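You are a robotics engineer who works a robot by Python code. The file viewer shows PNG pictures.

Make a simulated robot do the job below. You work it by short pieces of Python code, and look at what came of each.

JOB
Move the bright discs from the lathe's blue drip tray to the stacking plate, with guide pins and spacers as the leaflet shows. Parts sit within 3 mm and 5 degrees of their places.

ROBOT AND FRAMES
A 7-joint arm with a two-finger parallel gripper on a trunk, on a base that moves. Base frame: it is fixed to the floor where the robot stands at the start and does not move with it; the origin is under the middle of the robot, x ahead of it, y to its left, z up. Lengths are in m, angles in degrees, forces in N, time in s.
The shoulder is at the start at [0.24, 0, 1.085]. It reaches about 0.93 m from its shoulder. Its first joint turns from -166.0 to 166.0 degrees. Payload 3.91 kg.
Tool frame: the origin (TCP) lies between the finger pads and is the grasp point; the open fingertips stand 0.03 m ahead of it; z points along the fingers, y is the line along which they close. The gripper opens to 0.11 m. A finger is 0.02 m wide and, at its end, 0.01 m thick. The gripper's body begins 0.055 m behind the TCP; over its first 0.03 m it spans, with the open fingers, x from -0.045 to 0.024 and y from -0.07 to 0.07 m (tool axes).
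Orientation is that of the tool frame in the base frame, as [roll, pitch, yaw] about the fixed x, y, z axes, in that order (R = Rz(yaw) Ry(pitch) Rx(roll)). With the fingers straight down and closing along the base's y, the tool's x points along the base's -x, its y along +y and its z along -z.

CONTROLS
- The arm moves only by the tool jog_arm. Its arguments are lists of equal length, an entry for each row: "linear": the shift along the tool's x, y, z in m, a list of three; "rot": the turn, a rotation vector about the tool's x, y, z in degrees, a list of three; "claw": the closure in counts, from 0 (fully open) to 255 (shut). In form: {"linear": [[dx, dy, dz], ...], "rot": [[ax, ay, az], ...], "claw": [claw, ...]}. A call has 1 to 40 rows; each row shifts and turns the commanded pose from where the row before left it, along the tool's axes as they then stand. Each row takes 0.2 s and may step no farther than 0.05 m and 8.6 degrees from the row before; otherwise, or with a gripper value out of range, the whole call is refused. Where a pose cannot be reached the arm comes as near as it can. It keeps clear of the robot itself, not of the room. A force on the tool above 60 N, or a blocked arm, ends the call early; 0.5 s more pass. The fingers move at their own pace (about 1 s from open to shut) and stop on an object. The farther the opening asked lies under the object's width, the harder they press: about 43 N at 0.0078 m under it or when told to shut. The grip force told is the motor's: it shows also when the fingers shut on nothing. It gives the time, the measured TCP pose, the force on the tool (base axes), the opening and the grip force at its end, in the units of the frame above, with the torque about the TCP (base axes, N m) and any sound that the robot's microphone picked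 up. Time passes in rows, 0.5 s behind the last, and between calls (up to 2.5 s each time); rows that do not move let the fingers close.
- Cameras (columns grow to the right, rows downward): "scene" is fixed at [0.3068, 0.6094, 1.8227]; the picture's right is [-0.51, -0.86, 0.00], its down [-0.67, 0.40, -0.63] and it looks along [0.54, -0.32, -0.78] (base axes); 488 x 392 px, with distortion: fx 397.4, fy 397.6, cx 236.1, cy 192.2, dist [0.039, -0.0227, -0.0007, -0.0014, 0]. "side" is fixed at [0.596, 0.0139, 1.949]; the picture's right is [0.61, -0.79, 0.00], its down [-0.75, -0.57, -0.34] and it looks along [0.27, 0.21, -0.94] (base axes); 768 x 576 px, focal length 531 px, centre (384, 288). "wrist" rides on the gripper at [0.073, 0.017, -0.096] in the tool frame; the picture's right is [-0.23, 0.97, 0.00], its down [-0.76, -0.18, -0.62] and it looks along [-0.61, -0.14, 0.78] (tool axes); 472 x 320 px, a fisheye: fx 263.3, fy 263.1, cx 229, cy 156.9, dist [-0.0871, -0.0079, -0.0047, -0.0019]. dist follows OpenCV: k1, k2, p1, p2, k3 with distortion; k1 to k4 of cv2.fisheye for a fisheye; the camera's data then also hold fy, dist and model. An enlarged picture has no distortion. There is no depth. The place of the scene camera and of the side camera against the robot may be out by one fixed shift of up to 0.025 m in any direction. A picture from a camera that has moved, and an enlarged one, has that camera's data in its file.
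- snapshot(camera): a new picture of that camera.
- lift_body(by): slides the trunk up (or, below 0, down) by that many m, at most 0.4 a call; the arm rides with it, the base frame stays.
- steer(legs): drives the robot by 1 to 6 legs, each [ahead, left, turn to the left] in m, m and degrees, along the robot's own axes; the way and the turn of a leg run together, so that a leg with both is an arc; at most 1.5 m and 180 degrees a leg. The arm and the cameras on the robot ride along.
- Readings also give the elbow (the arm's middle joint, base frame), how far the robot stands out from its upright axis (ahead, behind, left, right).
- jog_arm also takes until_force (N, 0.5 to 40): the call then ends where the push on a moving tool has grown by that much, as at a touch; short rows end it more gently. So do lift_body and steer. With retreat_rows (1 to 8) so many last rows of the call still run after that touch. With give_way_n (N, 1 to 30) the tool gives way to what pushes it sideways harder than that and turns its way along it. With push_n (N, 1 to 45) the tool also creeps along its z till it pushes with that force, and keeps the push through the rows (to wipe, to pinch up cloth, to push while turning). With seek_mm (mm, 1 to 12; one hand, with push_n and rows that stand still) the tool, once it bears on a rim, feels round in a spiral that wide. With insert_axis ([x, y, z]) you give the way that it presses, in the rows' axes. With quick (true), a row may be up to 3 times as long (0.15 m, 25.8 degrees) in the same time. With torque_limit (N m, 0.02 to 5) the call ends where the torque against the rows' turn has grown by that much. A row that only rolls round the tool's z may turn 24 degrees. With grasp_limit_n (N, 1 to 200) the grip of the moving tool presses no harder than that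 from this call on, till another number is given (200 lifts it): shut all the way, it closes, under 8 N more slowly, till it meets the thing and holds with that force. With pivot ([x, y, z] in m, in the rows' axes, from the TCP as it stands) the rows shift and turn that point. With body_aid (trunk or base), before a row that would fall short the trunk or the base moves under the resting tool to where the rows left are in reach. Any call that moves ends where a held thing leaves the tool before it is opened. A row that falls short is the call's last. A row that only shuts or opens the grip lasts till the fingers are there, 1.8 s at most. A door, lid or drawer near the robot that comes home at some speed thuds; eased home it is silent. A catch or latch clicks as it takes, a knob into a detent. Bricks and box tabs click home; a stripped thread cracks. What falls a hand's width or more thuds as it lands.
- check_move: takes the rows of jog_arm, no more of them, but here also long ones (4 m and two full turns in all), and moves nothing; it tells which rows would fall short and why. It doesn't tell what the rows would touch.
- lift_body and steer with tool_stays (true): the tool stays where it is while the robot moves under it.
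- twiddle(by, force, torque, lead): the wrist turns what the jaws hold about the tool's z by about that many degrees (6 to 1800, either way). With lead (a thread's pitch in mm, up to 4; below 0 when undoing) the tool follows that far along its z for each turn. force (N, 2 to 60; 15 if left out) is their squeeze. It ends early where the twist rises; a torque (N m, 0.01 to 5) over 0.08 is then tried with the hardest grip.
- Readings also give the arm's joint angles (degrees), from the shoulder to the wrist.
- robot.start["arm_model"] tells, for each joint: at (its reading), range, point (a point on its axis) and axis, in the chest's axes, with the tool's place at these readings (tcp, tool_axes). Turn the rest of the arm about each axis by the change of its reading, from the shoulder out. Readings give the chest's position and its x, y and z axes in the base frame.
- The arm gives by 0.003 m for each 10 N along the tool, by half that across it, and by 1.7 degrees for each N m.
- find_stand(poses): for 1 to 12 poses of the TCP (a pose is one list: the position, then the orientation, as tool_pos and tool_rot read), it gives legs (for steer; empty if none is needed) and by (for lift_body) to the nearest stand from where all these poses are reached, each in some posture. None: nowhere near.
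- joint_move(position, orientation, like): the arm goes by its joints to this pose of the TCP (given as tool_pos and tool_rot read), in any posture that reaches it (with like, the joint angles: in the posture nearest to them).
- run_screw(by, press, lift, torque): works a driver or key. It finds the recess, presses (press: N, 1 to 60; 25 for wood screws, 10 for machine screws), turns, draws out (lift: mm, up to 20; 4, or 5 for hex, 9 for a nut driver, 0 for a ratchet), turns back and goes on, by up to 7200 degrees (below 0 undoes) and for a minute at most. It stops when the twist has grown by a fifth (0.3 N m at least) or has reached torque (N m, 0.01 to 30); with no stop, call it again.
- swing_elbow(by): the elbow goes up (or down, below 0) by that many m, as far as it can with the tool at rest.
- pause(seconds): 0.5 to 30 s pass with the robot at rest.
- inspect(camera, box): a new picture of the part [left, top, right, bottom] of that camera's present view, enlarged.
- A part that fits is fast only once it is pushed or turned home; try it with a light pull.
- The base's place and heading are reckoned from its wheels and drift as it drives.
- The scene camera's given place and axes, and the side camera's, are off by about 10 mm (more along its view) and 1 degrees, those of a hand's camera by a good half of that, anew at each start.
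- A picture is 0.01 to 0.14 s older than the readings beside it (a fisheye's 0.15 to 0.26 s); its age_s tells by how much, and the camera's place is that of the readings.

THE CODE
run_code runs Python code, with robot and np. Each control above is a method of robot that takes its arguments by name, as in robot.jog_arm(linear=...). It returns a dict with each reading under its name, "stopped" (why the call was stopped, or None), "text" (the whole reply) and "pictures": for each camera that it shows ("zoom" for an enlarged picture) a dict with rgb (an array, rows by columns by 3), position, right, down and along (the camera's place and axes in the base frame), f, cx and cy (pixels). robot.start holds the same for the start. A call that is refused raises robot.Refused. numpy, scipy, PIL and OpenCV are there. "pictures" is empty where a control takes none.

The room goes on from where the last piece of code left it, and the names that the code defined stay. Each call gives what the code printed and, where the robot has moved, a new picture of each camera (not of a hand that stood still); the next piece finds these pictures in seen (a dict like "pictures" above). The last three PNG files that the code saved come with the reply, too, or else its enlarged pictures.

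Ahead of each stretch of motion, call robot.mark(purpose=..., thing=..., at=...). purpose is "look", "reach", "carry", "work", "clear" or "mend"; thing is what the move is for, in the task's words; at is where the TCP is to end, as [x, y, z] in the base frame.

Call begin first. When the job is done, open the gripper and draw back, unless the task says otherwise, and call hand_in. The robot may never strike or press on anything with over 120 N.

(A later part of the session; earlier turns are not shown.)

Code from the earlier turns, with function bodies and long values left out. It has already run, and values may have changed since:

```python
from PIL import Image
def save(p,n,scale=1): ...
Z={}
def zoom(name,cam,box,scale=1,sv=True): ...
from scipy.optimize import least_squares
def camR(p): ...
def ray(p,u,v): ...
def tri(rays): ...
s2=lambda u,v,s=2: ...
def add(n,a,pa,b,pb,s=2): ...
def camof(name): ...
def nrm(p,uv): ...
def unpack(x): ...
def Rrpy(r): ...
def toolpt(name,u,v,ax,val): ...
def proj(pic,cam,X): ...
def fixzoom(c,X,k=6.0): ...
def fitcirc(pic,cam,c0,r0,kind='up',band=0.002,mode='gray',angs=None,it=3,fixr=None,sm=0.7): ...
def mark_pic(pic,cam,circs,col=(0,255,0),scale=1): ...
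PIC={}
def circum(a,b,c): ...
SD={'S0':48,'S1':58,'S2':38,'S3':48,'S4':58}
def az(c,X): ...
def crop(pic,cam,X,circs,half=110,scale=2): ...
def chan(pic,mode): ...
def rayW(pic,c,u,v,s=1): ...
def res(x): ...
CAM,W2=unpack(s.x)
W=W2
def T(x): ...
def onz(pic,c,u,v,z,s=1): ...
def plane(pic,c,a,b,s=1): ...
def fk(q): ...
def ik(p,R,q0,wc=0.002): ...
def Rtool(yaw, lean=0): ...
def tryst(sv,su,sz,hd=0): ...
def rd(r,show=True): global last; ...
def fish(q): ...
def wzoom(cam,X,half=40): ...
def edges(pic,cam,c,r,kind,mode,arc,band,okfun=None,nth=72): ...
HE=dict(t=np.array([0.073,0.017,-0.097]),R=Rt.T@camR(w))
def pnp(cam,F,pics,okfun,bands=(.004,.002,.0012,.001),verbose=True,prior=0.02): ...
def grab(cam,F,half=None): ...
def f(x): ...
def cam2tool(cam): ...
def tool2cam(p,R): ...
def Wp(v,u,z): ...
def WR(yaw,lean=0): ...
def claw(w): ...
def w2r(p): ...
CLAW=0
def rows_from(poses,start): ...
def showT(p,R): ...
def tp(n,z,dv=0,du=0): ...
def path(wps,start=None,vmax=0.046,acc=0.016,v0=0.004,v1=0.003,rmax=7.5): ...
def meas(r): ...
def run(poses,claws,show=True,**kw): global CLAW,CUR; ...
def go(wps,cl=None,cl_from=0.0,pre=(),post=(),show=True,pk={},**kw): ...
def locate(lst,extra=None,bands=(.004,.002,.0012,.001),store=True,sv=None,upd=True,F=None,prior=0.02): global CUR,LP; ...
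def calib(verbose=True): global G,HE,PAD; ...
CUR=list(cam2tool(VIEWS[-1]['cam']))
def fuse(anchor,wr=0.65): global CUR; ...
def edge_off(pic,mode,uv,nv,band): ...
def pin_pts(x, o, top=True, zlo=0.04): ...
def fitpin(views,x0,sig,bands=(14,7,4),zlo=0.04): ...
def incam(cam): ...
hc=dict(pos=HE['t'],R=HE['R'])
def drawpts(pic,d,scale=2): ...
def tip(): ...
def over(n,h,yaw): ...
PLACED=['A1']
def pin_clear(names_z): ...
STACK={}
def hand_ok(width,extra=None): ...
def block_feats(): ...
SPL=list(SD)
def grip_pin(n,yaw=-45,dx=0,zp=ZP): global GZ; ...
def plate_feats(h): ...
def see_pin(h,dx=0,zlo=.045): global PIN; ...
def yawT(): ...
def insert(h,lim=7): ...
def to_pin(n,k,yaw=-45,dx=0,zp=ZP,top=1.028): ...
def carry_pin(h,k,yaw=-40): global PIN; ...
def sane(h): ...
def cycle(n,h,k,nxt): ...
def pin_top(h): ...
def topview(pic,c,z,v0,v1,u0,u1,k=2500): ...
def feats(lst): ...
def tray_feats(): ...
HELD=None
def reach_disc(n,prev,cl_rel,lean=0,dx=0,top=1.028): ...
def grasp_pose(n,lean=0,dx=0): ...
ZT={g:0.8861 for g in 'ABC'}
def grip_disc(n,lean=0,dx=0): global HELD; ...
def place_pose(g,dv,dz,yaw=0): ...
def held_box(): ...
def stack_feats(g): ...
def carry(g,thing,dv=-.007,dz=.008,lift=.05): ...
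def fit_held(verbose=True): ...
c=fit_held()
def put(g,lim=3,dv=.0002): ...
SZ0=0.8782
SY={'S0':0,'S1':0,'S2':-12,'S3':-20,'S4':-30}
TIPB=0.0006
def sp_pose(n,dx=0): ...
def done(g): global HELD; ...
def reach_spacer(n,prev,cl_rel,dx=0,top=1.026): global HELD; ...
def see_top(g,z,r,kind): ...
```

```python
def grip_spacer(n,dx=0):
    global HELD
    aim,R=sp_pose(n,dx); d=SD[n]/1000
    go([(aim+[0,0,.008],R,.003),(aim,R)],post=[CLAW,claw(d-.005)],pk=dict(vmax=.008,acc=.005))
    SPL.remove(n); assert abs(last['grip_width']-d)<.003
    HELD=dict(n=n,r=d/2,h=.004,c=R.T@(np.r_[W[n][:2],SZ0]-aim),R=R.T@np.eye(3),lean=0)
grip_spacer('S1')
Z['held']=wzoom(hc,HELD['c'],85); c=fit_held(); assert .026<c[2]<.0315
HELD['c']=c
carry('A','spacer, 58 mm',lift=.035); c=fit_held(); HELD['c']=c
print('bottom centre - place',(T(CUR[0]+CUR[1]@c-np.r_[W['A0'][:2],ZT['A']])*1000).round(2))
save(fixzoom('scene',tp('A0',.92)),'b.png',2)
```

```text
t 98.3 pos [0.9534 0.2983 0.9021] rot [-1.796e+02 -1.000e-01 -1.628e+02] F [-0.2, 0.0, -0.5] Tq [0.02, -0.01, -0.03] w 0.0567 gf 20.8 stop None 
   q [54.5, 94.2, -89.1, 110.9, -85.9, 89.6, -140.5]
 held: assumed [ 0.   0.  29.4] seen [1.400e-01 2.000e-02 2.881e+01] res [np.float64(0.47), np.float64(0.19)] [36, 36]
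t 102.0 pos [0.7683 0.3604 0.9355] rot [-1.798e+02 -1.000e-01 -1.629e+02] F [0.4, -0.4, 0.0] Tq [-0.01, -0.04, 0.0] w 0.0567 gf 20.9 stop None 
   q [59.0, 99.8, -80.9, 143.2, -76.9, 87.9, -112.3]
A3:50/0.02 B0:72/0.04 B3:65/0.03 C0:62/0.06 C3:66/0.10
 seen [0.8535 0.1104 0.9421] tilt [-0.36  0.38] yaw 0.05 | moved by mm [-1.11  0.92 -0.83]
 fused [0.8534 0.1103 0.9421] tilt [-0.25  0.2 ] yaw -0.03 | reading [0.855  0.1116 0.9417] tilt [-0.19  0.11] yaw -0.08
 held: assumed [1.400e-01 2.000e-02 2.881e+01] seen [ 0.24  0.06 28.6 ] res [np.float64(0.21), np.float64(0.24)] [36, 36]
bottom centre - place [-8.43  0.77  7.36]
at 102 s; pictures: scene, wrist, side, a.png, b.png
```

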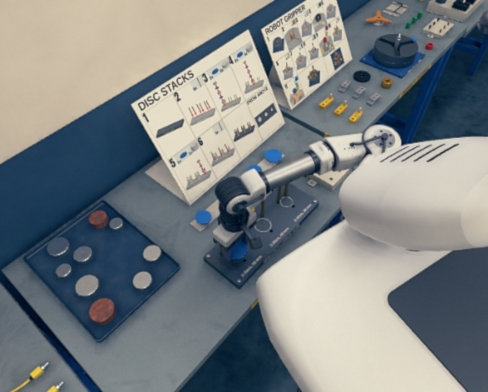

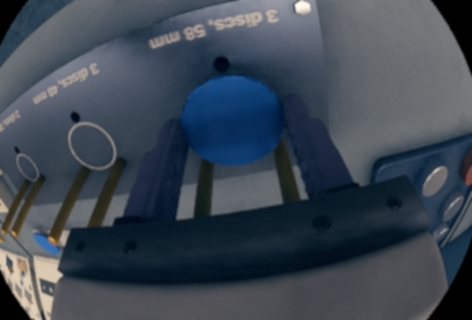

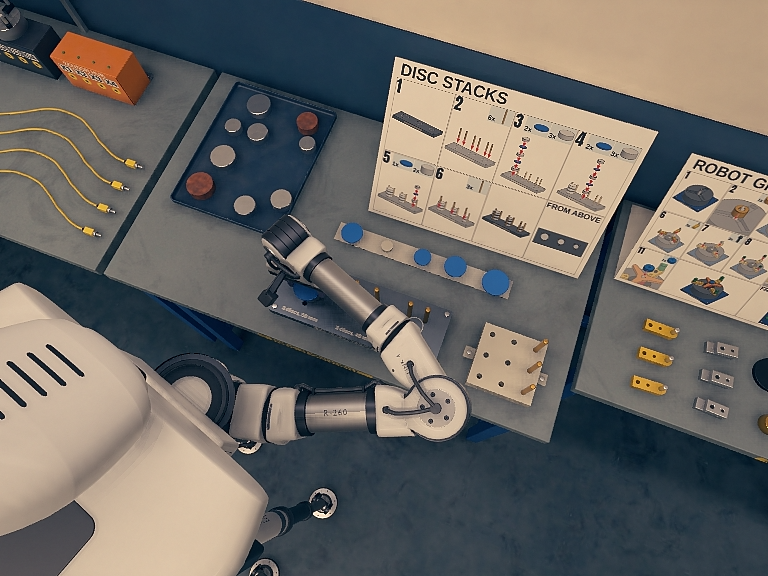

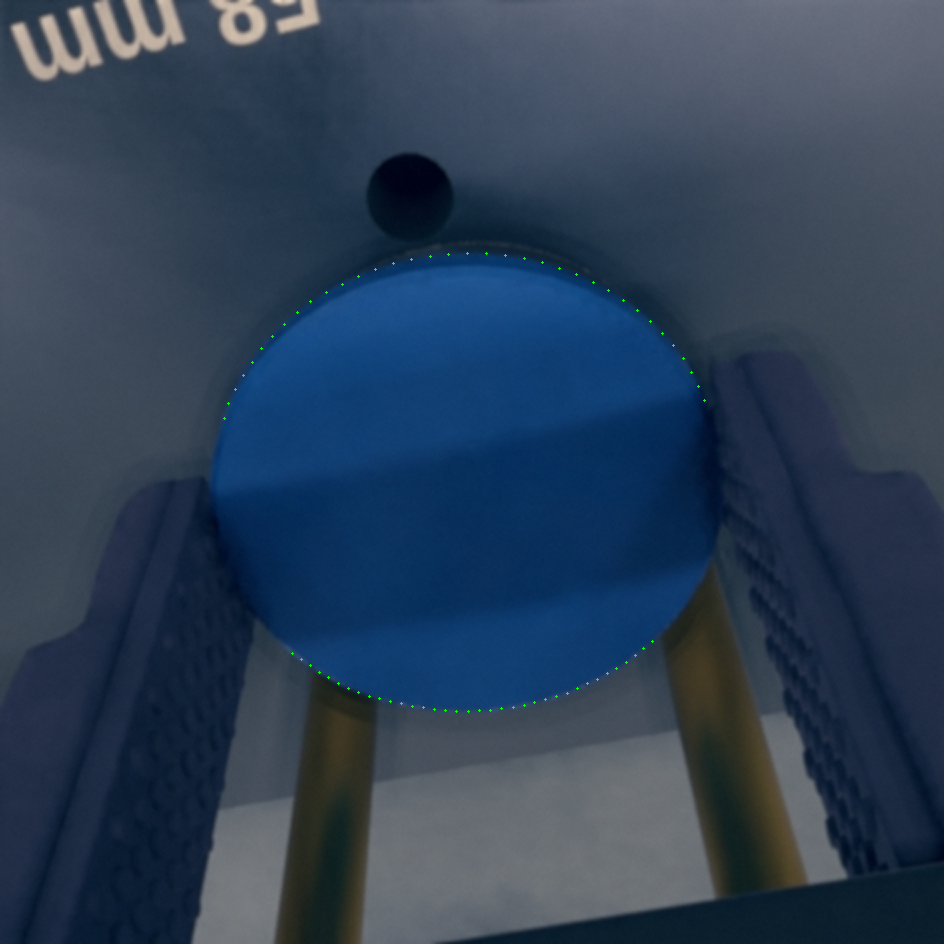

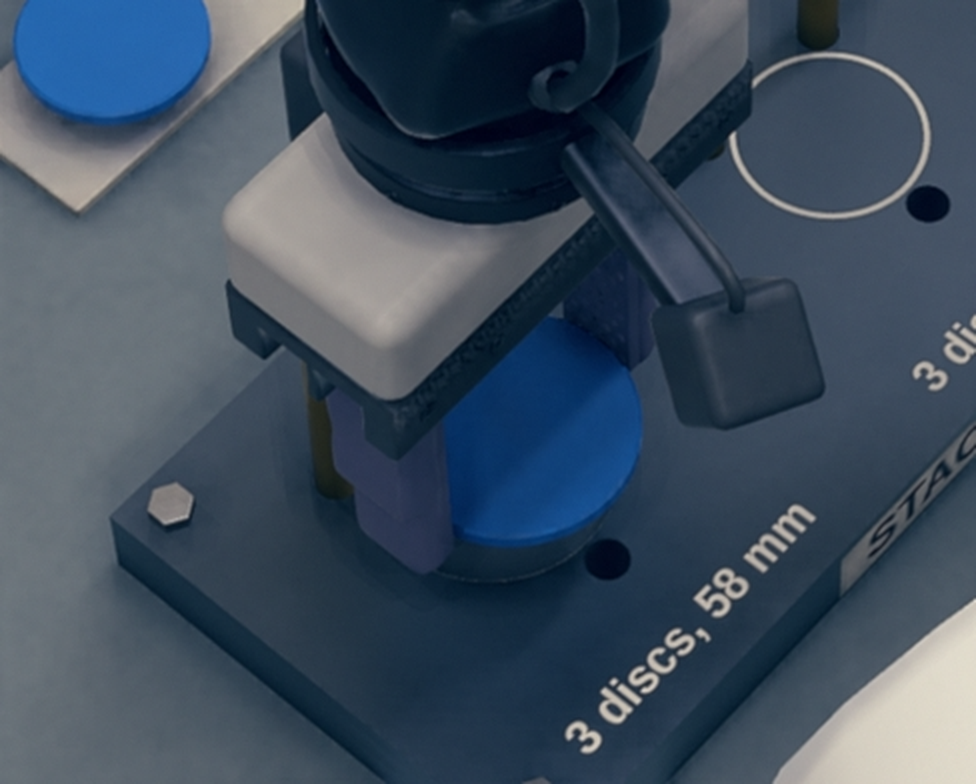

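```python
b=put('A',lim=2.5)
```

```text
t 103.7 pos [0.7761 0.3613 0.9306] rot [ 180.     0.3 -162.8] F [-0.7, -1.6, -0.1] Tq [-0.02, -0.01, 0.0] w 0.0567 gf 20.8 stop stopped in row 6: the force on the tool changed by as much as was asked; the commanded pose now lies on the row's line, as far along as the tool got 
   q [58.6, 99.3, -82.0, 142.1, -78.2, 87.4, -113.1]
  ended early/off; short of aim by [ 0.0008  0.0005 -0.0075]
   t: 103.7
A3:56/0.02 B0:72/0.04 B3:67/0.02 C0:62/0.06 C3:66/0.10
 seen [0.8621 0.1095 0.9372] tilt [-0.03  0.03] yaw 0.02 | moved by mm [1.02 0.61 0.07]
 fused [0.862  0.1095 0.9372] tilt [-0.   -0.18] yaw 0.02 | reading [0.8627 0.1101 0.9368] tilt [ 0.01 -0.29] yaw 0.02
 held: assumed [ 0.24  0.06 28.6 ] seen [1.000e-02 4.000e-02 2.893e+01] res [np.float64(0.38), np.float64(0.2)] [36, 36]
 bottom centre - place [0.62 0.03 2.2 ]
at 104 s; pictures: scene, wrist, side, a.png
```

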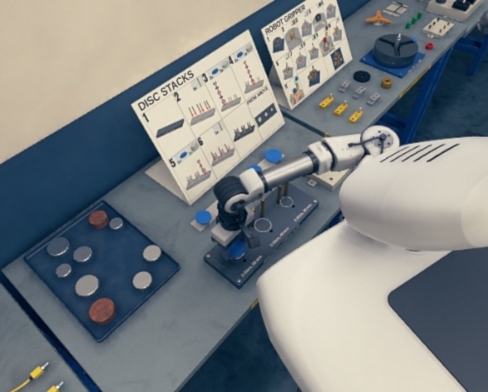

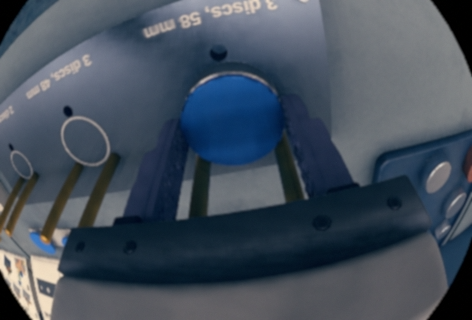

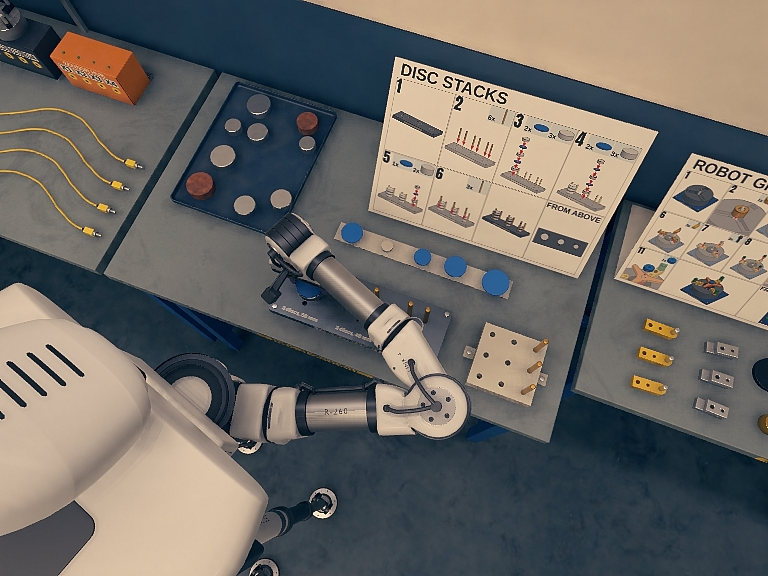

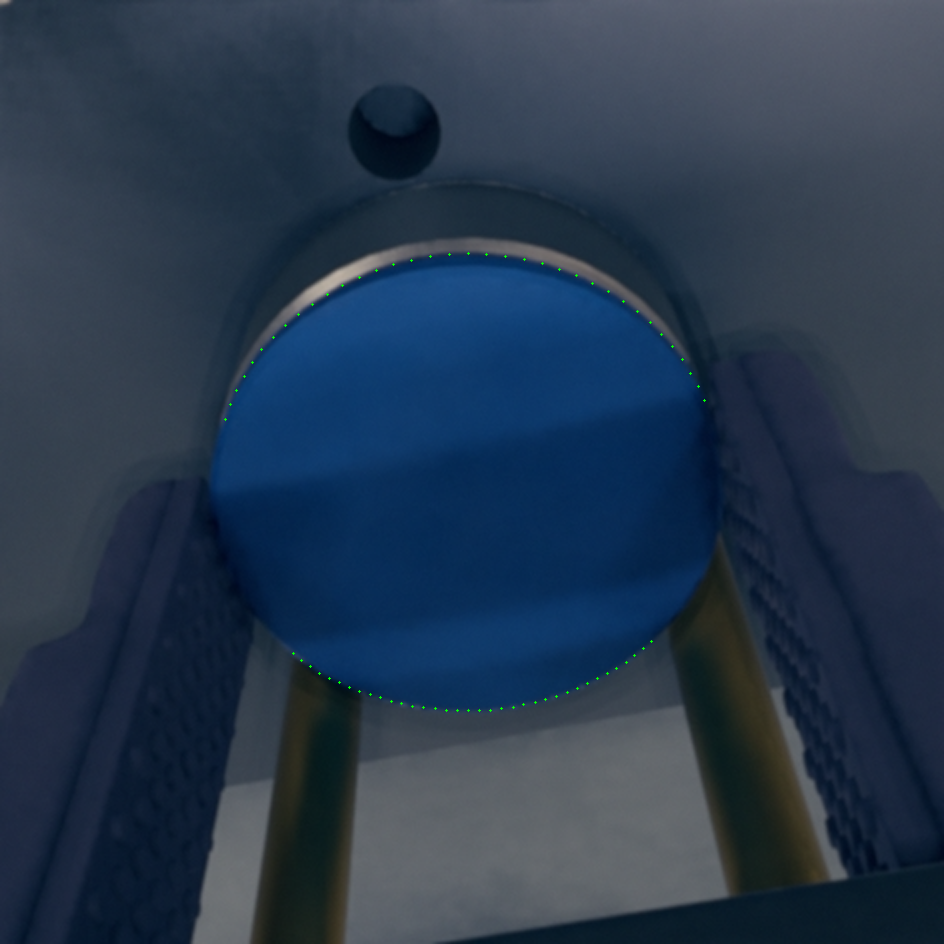

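```python
TIPB=0.0
reach_disc('D4','spacer, 58 mm',done('A'))
see_top('A',ZT['A']-.0003,.029,'spacer'); save(PIC['top','scene'],'b.png',2)
```

```text
t 108.1 pos [0.8958 0.7322 0.9261] rot [-179.9    0.2 -162.8] F [0.0, -0.2, -0.7] Tq [-0.01, -0.01, -0.03] w 0.0715 gf 0.0 stop None 
   q [-8.4, 101.2, -96.3, 77.8, -77.9, 86.3, -111.7]
D1:44/0.04 D2:40/0.03 D3:21/0.05 D4:72/0.08 D6:69/0.13 D7:66/0.13
 seen [1.0874 0.4302 0.9316] tilt [-0.15 -0.15] yaw -0.08 | moved by mm [0.54 0.38 0.61]
 fused [1.0874 0.4301 0.9316] tilt [-0.11 -0.18] yaw -0.02 | reading [1.0866 0.4291 0.9324] tilt [-0.09 -0.19] yaw 0.02
 disc in tool [ 0.66 -0.27 44.81]
   scene [ 0.98 -0.33  0.  ] 0.053
   side [ 0.9  -0.05  0.  ] 0.042
A spacer edge centre - ring [ 0.8  -0.16 24.09] [0. 0.]
at 108 s; pictures: scene, wrist, side, a.png, b.png
```

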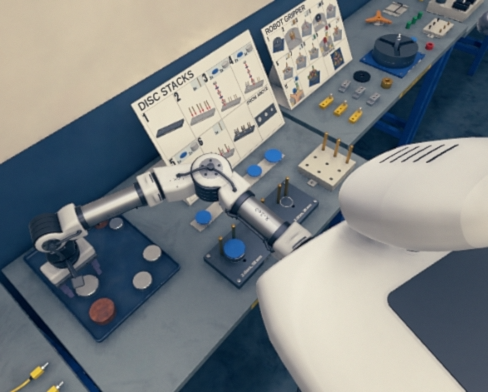

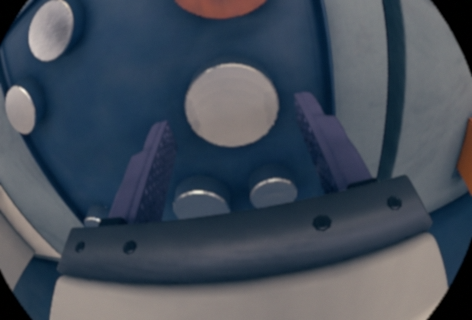

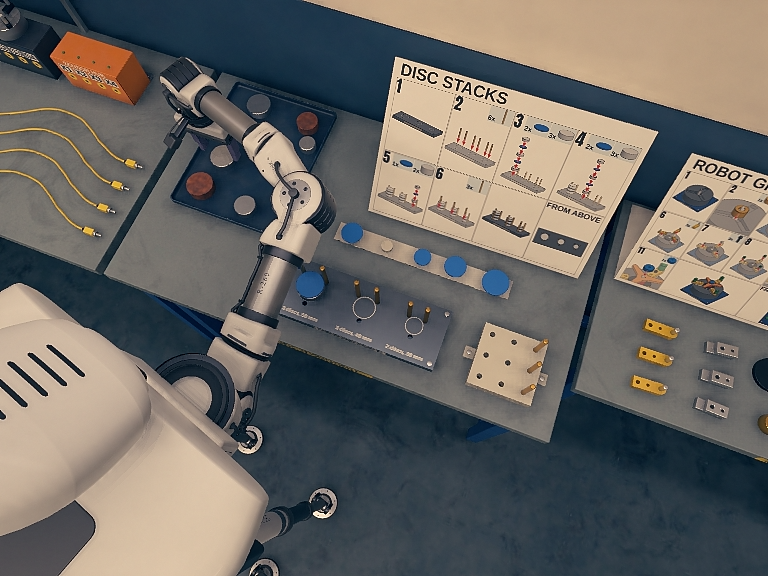

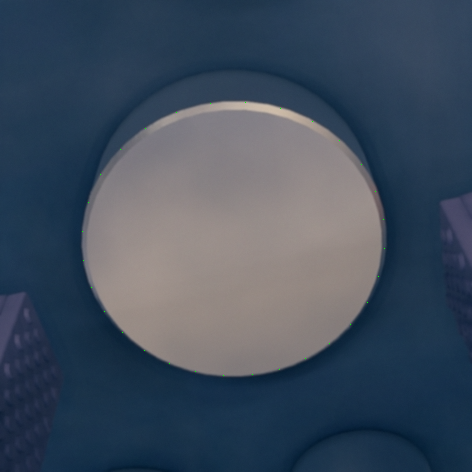

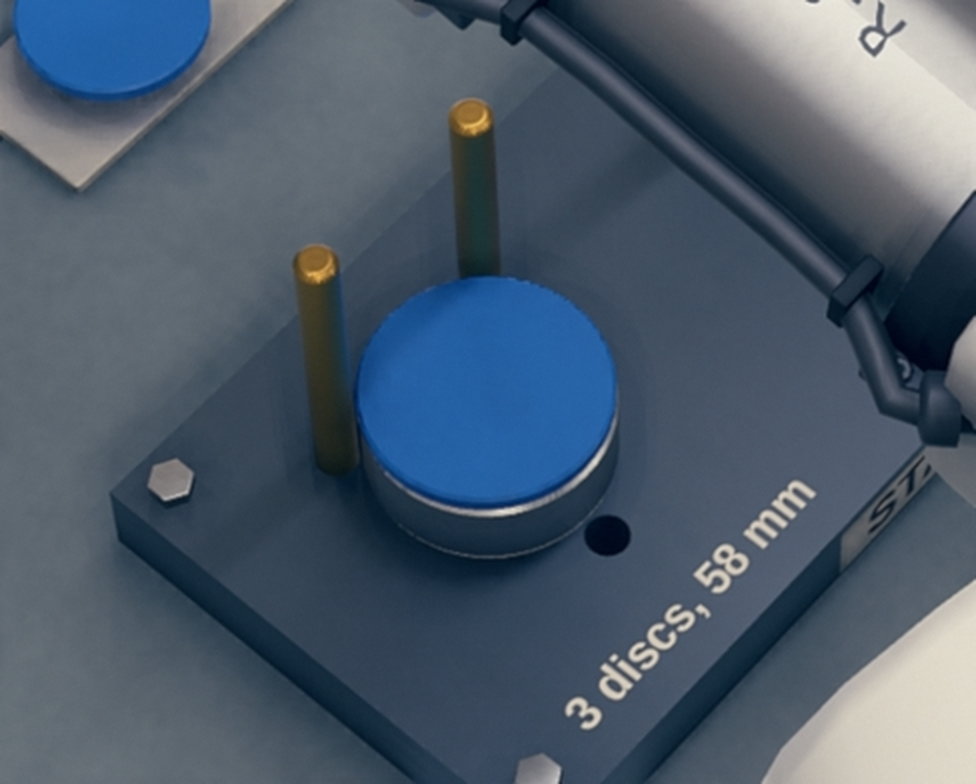

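```python
def settle_held(g):
    c=fit_held(); assert np.linalg.norm((c-HELD['c'])[:2])<.003 and abs(c[2]-HELD['c'][2])<.003; HELD['c']=c
    print(' bottom centre - place',(T(CUR[0]+CUR[1]@c-np.r_[W[g+'0'][:2],ZT[g]])*1000).round(2))
def okput(b): assert np.linalg.norm(b[:2])<.0013 and b[0]>-.0008 and -.0015<b[2]<.0026, b
grip_disc('D4'); carry('A','bright disc, 58 mm'); settle_held('A')
b=put('A',lim=4,dv=0); okput(b)
```

```text
t 109.8 pos [0.8954 0.7334 0.8999] rot [ 1.797e+02 -1.000e-01 -1.628e+02] F [0.0, -0.4, -0.1] Tq [0.04, -0.01, 0.0] w 0.0564 gf 42.7 stop None 
   q [-8.2, 99.2, -97.6, 78.6, -79.3, 84.2, -111.4]
t 114.1 pos [0.769  0.3571 0.9492] rot [ 1.800e+02 -1.000e-01 -1.627e+02] F [-0.4, 0.1, -4.0] Tq [-0.01, 0.02, 0.0] w 0.0564 gf 43.2 stop None 
   q [59.5, 99.8, -78.3, 142.5, -74.7, 89.2, -113.1]
A3:56/0.02 B0:72/0.04 B3:66/0.03 C0:62/0.06 C3:68/0.09
 seen [0.8548 0.1084 0.9546] tilt [0.01 0.43] yaw -0.01 | moved by mm [ 0.34 -1.11 -0.5 ]
 fused [0.8546 0.1084 0.9546] tilt [0.01 0.22] yaw 0.08 | reading [0.8547 0.1082 0.9554] tilt [0.01 0.11] yaw 0.12
 held: assumed [ 0.  0. 37.] seen [-0.57  0.05 36.86] res [np.float64(0.17), np.float64(0.25)] [32, 36]
 bottom centre - place [-6.4  -1.07  7.61]
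t 116.1 pos [0.7735 0.3597 0.9422] rot [ 1.799e+02 -1.000e-01 -1.626e+02] F [-0.4, 0.1, -2.6] Tq [0.02, -0.02, 0.03] w 0.0564 gf 43.2 stop stopped in row 7: the force on the tool changed by as much as was asked; the commanded pose now lies on the row's line, as far along as the tool got 
   q [58.6, 99.5, -79.7, 141.6, -75.9, 88.8, -113.3]
  ended early/off; short of aim by [ 0.0012 -0.0001 -0.0056]
   t: 116.1
A3:56/0.01 B0:72/0.04 B3:67/0.03 C0:62/0.05 C3:67/0.09
 seen [0.8614 0.1099 0.9486] tilt [0.06 0.36] yaw 0.06 | moved by mm [1.65 0.35 1.03]
 fused [0.8612 0.1098 0.9486] tilt [0.1 0.2] yaw 0.17 | reading [0.8597 0.1093 0.9484] tilt [0.11 0.11] yaw 0.22
 held: assumed [-0.57  0.05 36.86] seen [-0.6   0.04 36.97] res [np.float64(0.18), np.float64(0.28)] [32, 36]
 bottom centre - place [0.25 0.46 1.52]
at 116 s; pictures: scene, wrist, side, a.png
```

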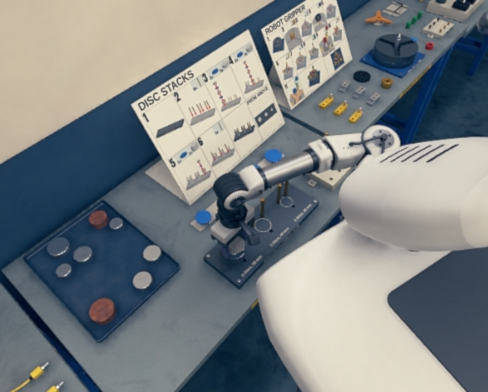

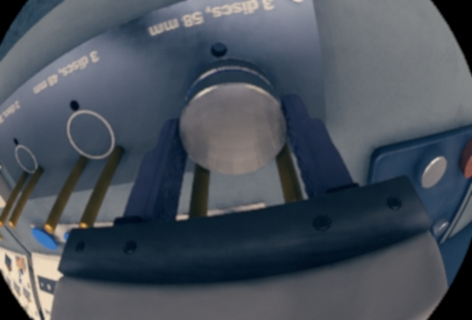

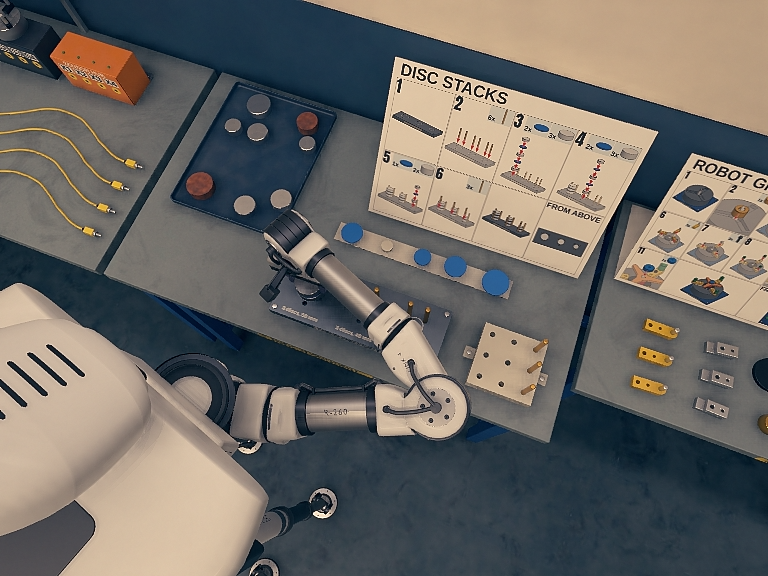

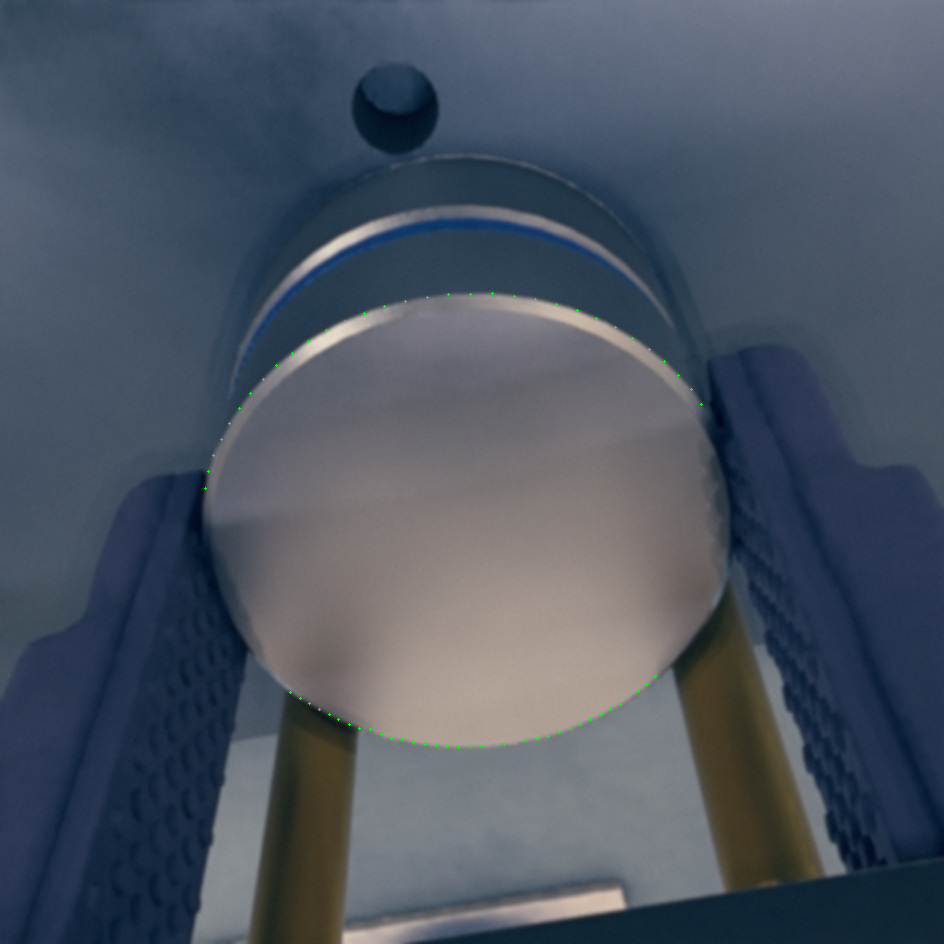

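```python
reach_spacer('S4','bright disc, 58 mm',done('A'))
def see_disc(g,z,r):
    rs=[]
    for c in CAM:
        X=np.r_[W[g+'0'][:2],z]; p=fixzoom(c,X); a=az(c,X); PIC['top',c]=p
        v=fitcirc(p,CAM[c],X,r-.0012,'down',.0012,mode='red',angs=a+np.arange(-60,61,2),fixr=r-.0012)
        d=v[0]-CAM[c]['pos']; rs.append((CAM[c]['pos'],d/np.linalg.norm(d))); print('  ',c,(T(v[0]-X)*1000).round(2),round(v[2],3))
    x,e=tri(rs); print(g,'top centre - ring',(T(x-W[g+'0'])*1000).round(2),np.round(e,4))
see_top('A',ZT['A']-.0012,.029,'disc'); save(PIC['top','side'],'b.png')
for h in ['B2','C1']: pin_top(h)
```

```text
t 120.9 pos [1.0256 0.0617 0.9176] rot [179.9   0.3 167. ] F [-0.4, 0.9, -0.4] Tq [0.0, 0.02, 0.0] w 0.0716 gf 0.1 stop None 
   q [65.0, 94.2, -88.9, 83.2, -85.9, 91.2, -148.4]
S3:36/0.03 S4:36/0.03
 seen [ 1.013  -0.2511  0.923 ] tilt [ 0.44 -0.37] yaw -30.16 | moved by mm [-0.59 -1.5   0.75]
 fused [ 1.0131 -0.251   0.923 ] tilt [ 0.23 -0.32] yaw -30.17 | reading [ 1.0125 -0.2498  0.9237] tilt [ 0.11 -0.29] yaw -30.18
 held: assumed [ 0.53  1.26 44.76] seen [ 0.6   1.12 44.5 ] res [np.float64(0.42), np.float64(0.19)] [36, 36]
   scene [0.81 0.01 0.  ] 0.024
   side [1.91 1.44 0.  ] 0.189
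A disc edge centre - ring [ 0.77  0.78 44.49] [0.0006 0.0006]
B2 top - hole mm [ 0.3 -0.1 80.1] [0. 0.]
C1 top - hole mm [ 0.3 -0.1 80.1] [0. 0.]
at 121 s; pictures: scene, wrist, side, a.png, b.png
```

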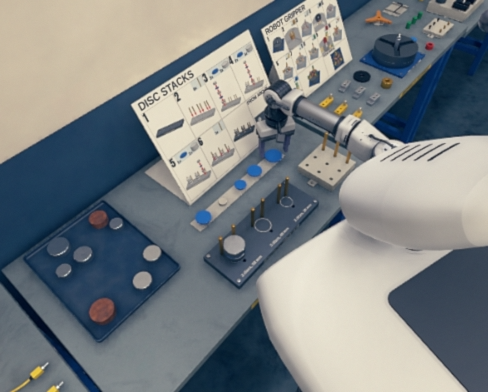

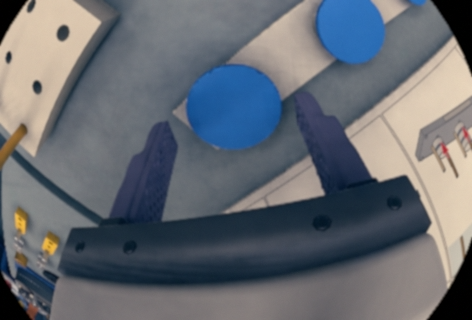

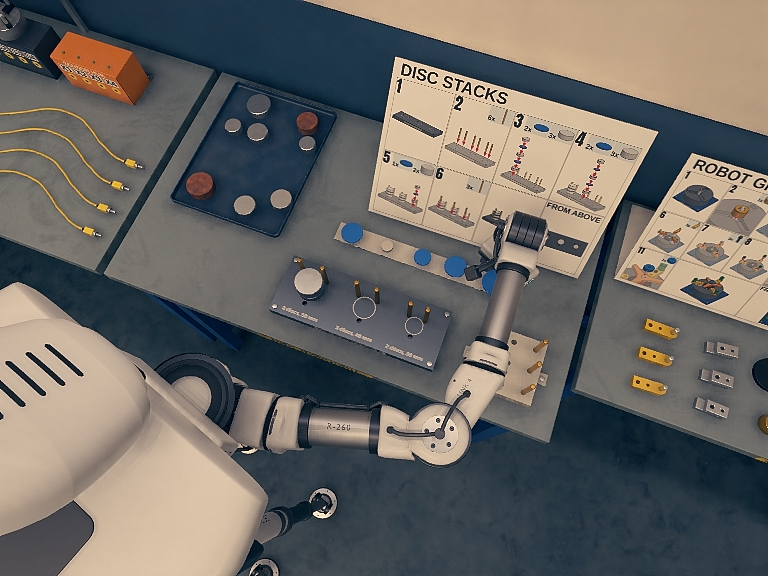

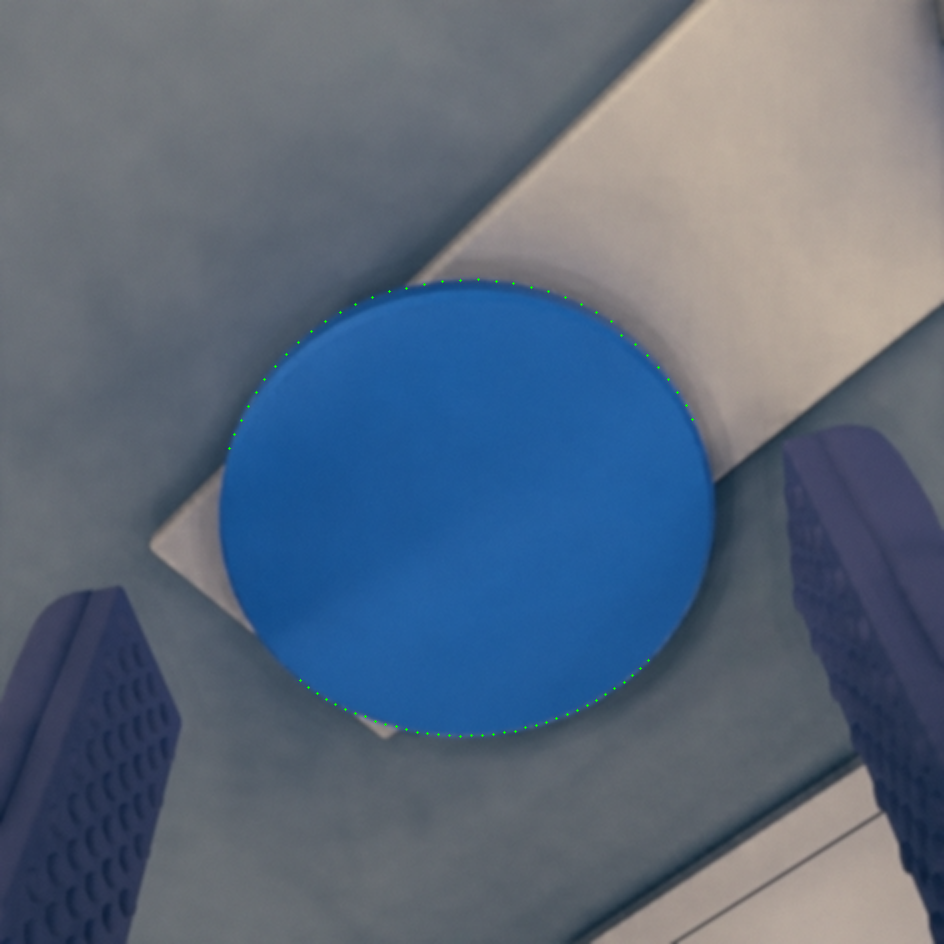

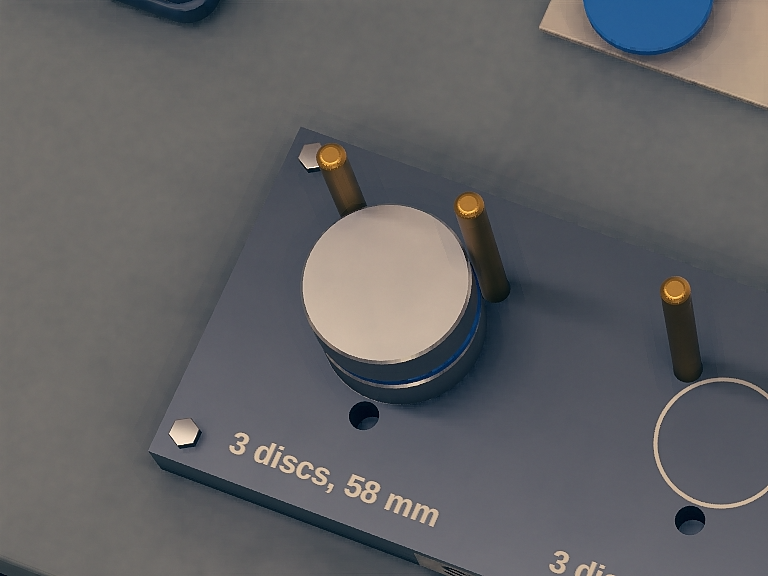

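```python
def see_disc(g,z,r):
    X=np.r_[W[g+'0'][:2],z]; rs=[]
    for c in CAM:
        p=fixzoom(c,X); a=az(c,X); PIC['top',c]=p
        if c=='side': v=fitcirc(p,CAM[c],X,r-.0012,'down',.0016,mode='red'); off=0
        else: v=fitcirc(p,CAM[c],X-[0,0,.0012],r,'down',.002,mode='red',angs=a+180+np.arange(-70,71,2),fixr=r); off=.0012
        d=v[0]-CAM[c]['pos']; rs.append((CAM[c]['pos']+[0,0,off],d/np.linalg.norm(d))); print('  ',c,(T(v[0]-X)[:2]*1000).round(2),round(v[1]*1000,2),round(v[2],3))
    x,e=tri(rs); print(g,'top centre - ring',(T(x-W[g+'0'])*1000).round(2),np.round(e,4))
see_disc('A',ZT['A'],.029)
def do_spacer(n,g,dx=0):
    grip_spacer(n,dx)
    Z['held']=wzoom(hc,HELD['c'],85); c=fit_held(); assert .026<c[2]<.0315
    HELD['c']=c
    carry(g,f'spacer, {SD[n]} mm',lift=.035); settle_held(g)
    b=put(g,lim=2.5,dv=-.0001); return b
ZT['A']+=.0005
b=do_spacer('S4','A')
```

```text
scene [0.81 0.  ] 29.0 0.026
   side [0.67 0.56] 28.02 0.029
A top centre - ring [ 0.46  0.34 44.77] [0. 0.]
t 122.7 pos [1.0258 0.0634 0.902 ] rot [-179.9    0.2  167. ] F [0.4, 0.4, 0.0] Tq [0.03, -0.01, 0.01] w 0.0564 gf 16.9 stop None 
   q [65.0, 93.2, -90.0, 83.7, -86.9, 90.2, -148.1]
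 held: assumed [ 0.  0. 30.] seen [-0.6  -0.08 29.48] res [np.float64(0.31), np.float64(0.28)] [36, 36]
t 127.1 pos [0.7668 0.36   0.9619] rot [-1.799e+02 -1.000e-01 -1.625e+02] F [0.7, 0.3, 0.7] Tq [0.01, 0.0, 0.02] w 0.0564 gf 16.5 stop None 
   q [60.2, 104.1, -76.7, 142.0, -70.9, 87.0, -114.2]
A3:56/0.03 B0:72/0.06 B3:67/0.03 C0:62/0.04 C3:69/0.09 TA1:36/0.22 TA2:34/0.30
 seen [0.854  0.1105 0.9676] tilt [-0.17  0.21] yaw -0.32 | moved by mm [ 0.12  0.9  -0.52]
 fused [0.8539 0.1104 0.9675] tilt [-0.12  0.14] yaw 0.10 | reading [0.8534 0.1116 0.9681] tilt [-0.09  0.11] yaw 0.32
 held: assumed [-0.6  -0.08 29.48] seen [-0.56 -0.   29.4 ] res [np.float64(0.28), np.float64(0.22)] [36, 36]
 bottom centre - place [-7.04  0.83  7.54]
t 128.7 pos [0.7734 0.3598 0.9557] rot [-179.9    0.  -162.5] F [0.1, 0.1, 1.0] Tq [0.01, -0.02, 0.0] w 0.0564 gf 17.1 stop stopped in row 6: the force on the tool changed by as much as was asked; the commanded pose now lies on the row's line, as far along as the tool got 
   q [59.7, 104.5, -78.2, 141.2, -71.8, 86.0, -114.8]
  ended early/off; short of aim by [ 0.0006  0.0013 -0.0063]
   t: 128.7
A3:56/0.03 B0:72/0.06 B3:66/0.03 C0:62/0.05 C3:68/0.12 TA1:32/0.25 TA2:34/0.37
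 seen [0.8603 0.1098 0.9621] tilt [-0.12  0.21] yaw 0.16 | moved by mm [0.14 1.61 0.73]
 fused [0.8602 0.1098 0.9621] tilt [-0.1   0.08] yaw 0.26 | reading [0.8597 0.1095 0.9619] tilt [-0.09  0.01] yaw 0.32
 held: assumed [-0.56 -0.   29.4 ] seen [-6.000e-01 -2.000e-02  2.948e+01] res [np.float64(0.21), np.float64(0.26)] [36, 36]
 bottom centre - place [-0.66  0.28  2.  ]
at 129 s; pictures: scene, wrist, side, a.png
```

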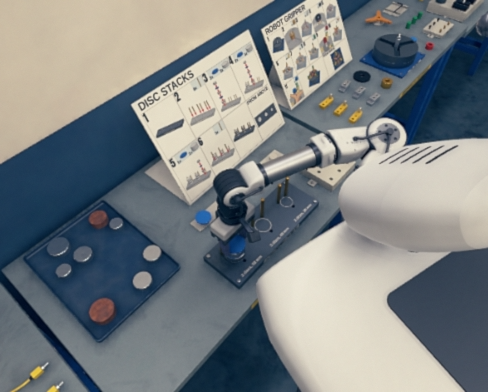

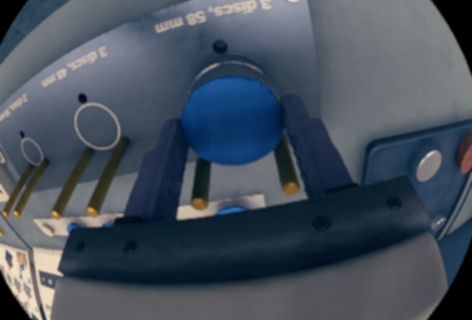

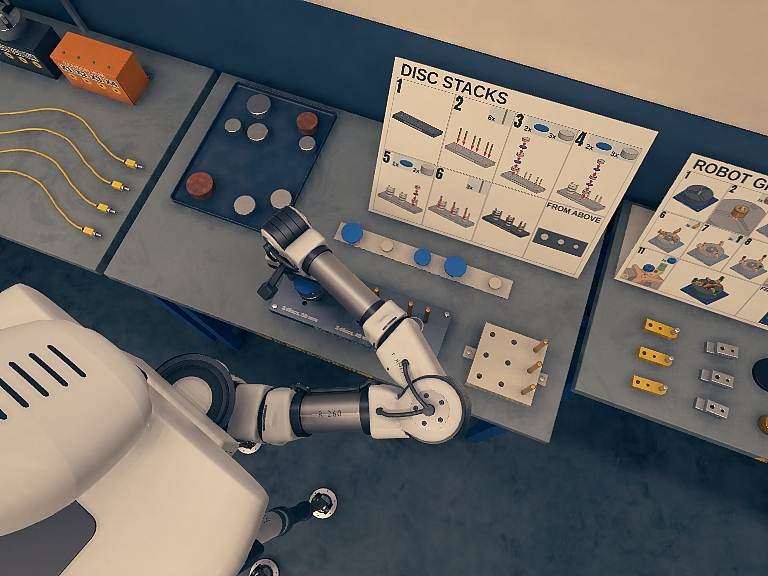

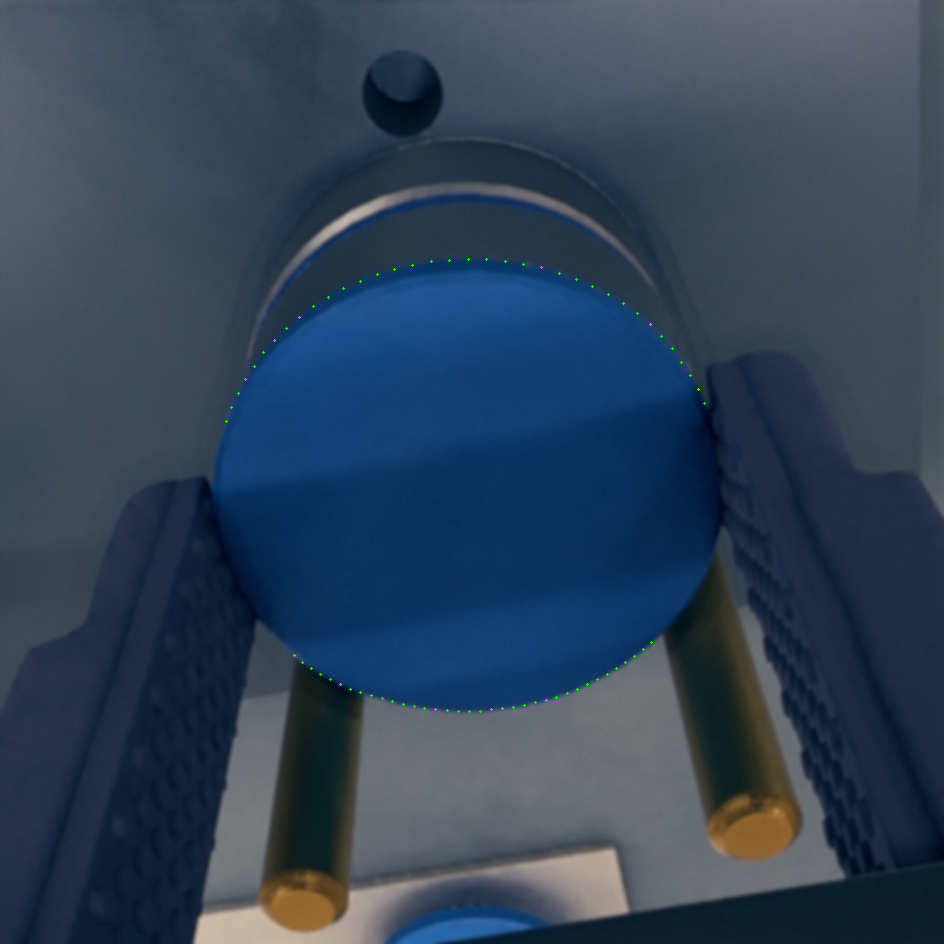

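```python
def stack_feats(g):
    L=[a+i for a in 'ABC' for i in '03' if not(i=='0' and a in STACK) and a+i not in PLACED]
    return L+SPL
seq=[(np.r_[CUR[0][:2],1.028],CUR[1]),(np.r_[grasp_pose('D0',8)[0][:2],.995],WR(0,8)),grasp_pose('D0',8),(np.r_[grasp_pose('D0',8)[0][:2],1.025],WR(0,8)),(tp('A0',1.027,-.011),WR(0,8)),(tp('A0',.972,-.011),WR(0,8))]
L,A=rows_from(seq,CUR); print(robot.check_move(linear=L,rot=A,claw=[0]*len(L))['text'])
```

```text
every row is in reach
at 129 s; pictures: scene, wrist, side
```

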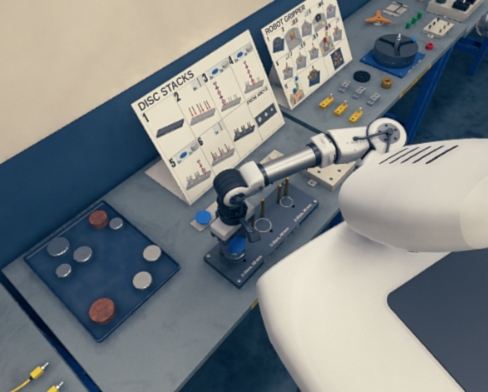

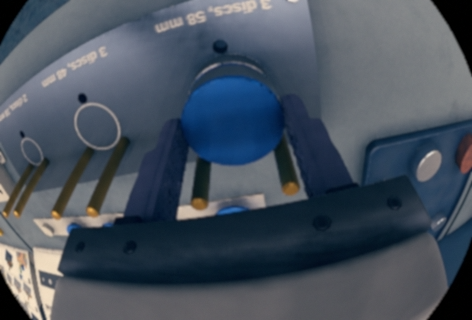

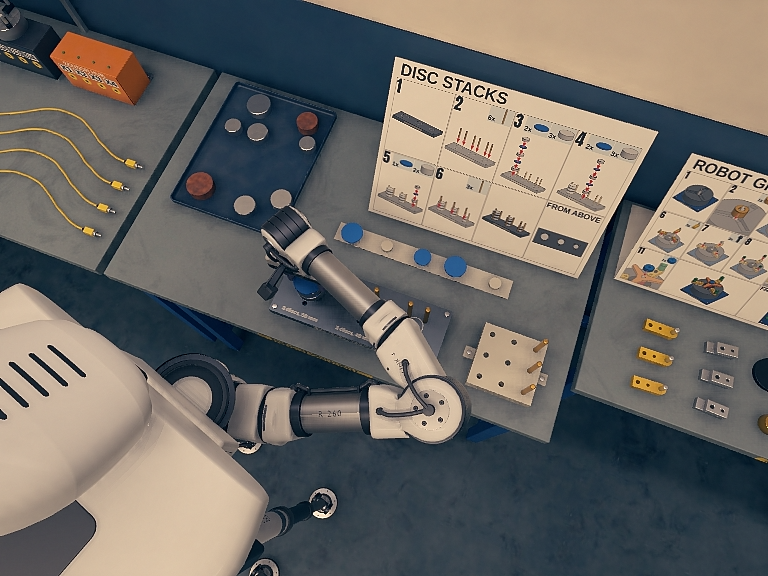

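```python
reach_disc('D0','spacer, 58 mm',done('A'),lean=8)
print(last['elbow'],last['trunk travel left (down, up)'])
see_top('A',ZT['A']-.0003,.029,'spacer')
save(fixzoom('scene',tp('D0',1.05),3),'b.png',2)
```

```text
t 133.8 pos [1.0513 0.7631 0.9279] rot [-180.     7.9 -163.2] F [-0.4, 0.2, 0.7] Tq [0.01, 0.0, 0.0] w 0.0714 gf 0.1 stop None 
   q [-24.6, 96.1, -97.4, 32.4, -85.6, 85.2, -139.7]
D0:67/0.07 D2:49/0.08 D3:66/0.12 R0:14/0.08
 seen [1.2443 0.4121 0.9344] tilt [ 0.31 -7.52] yaw -0.48 | moved by mm [ 1.81 -1.34  3.67]
 fused [1.2441 0.4123 0.9344] tilt [ 0.12 -7.76] yaw -0.42 | reading [1.2443 0.4127 0.9342] tilt [ 0.01 -7.89] yaw -0.38
 disc in tool [ 3.9   1.11 47.48]
[0.7995, 0.4728, 1.1181] [-0.6, 0.082]
   scene [-1.19 -0.46  0.  ] 0.534
   side [-0.69  0.6   0.  ] 0.038
A spacer edge centre - ring [-1.4   0.14 49.5 ] [0.0003 0.0003]
at 134 s; pictures: scene, wrist, side, a.png, b.png
```

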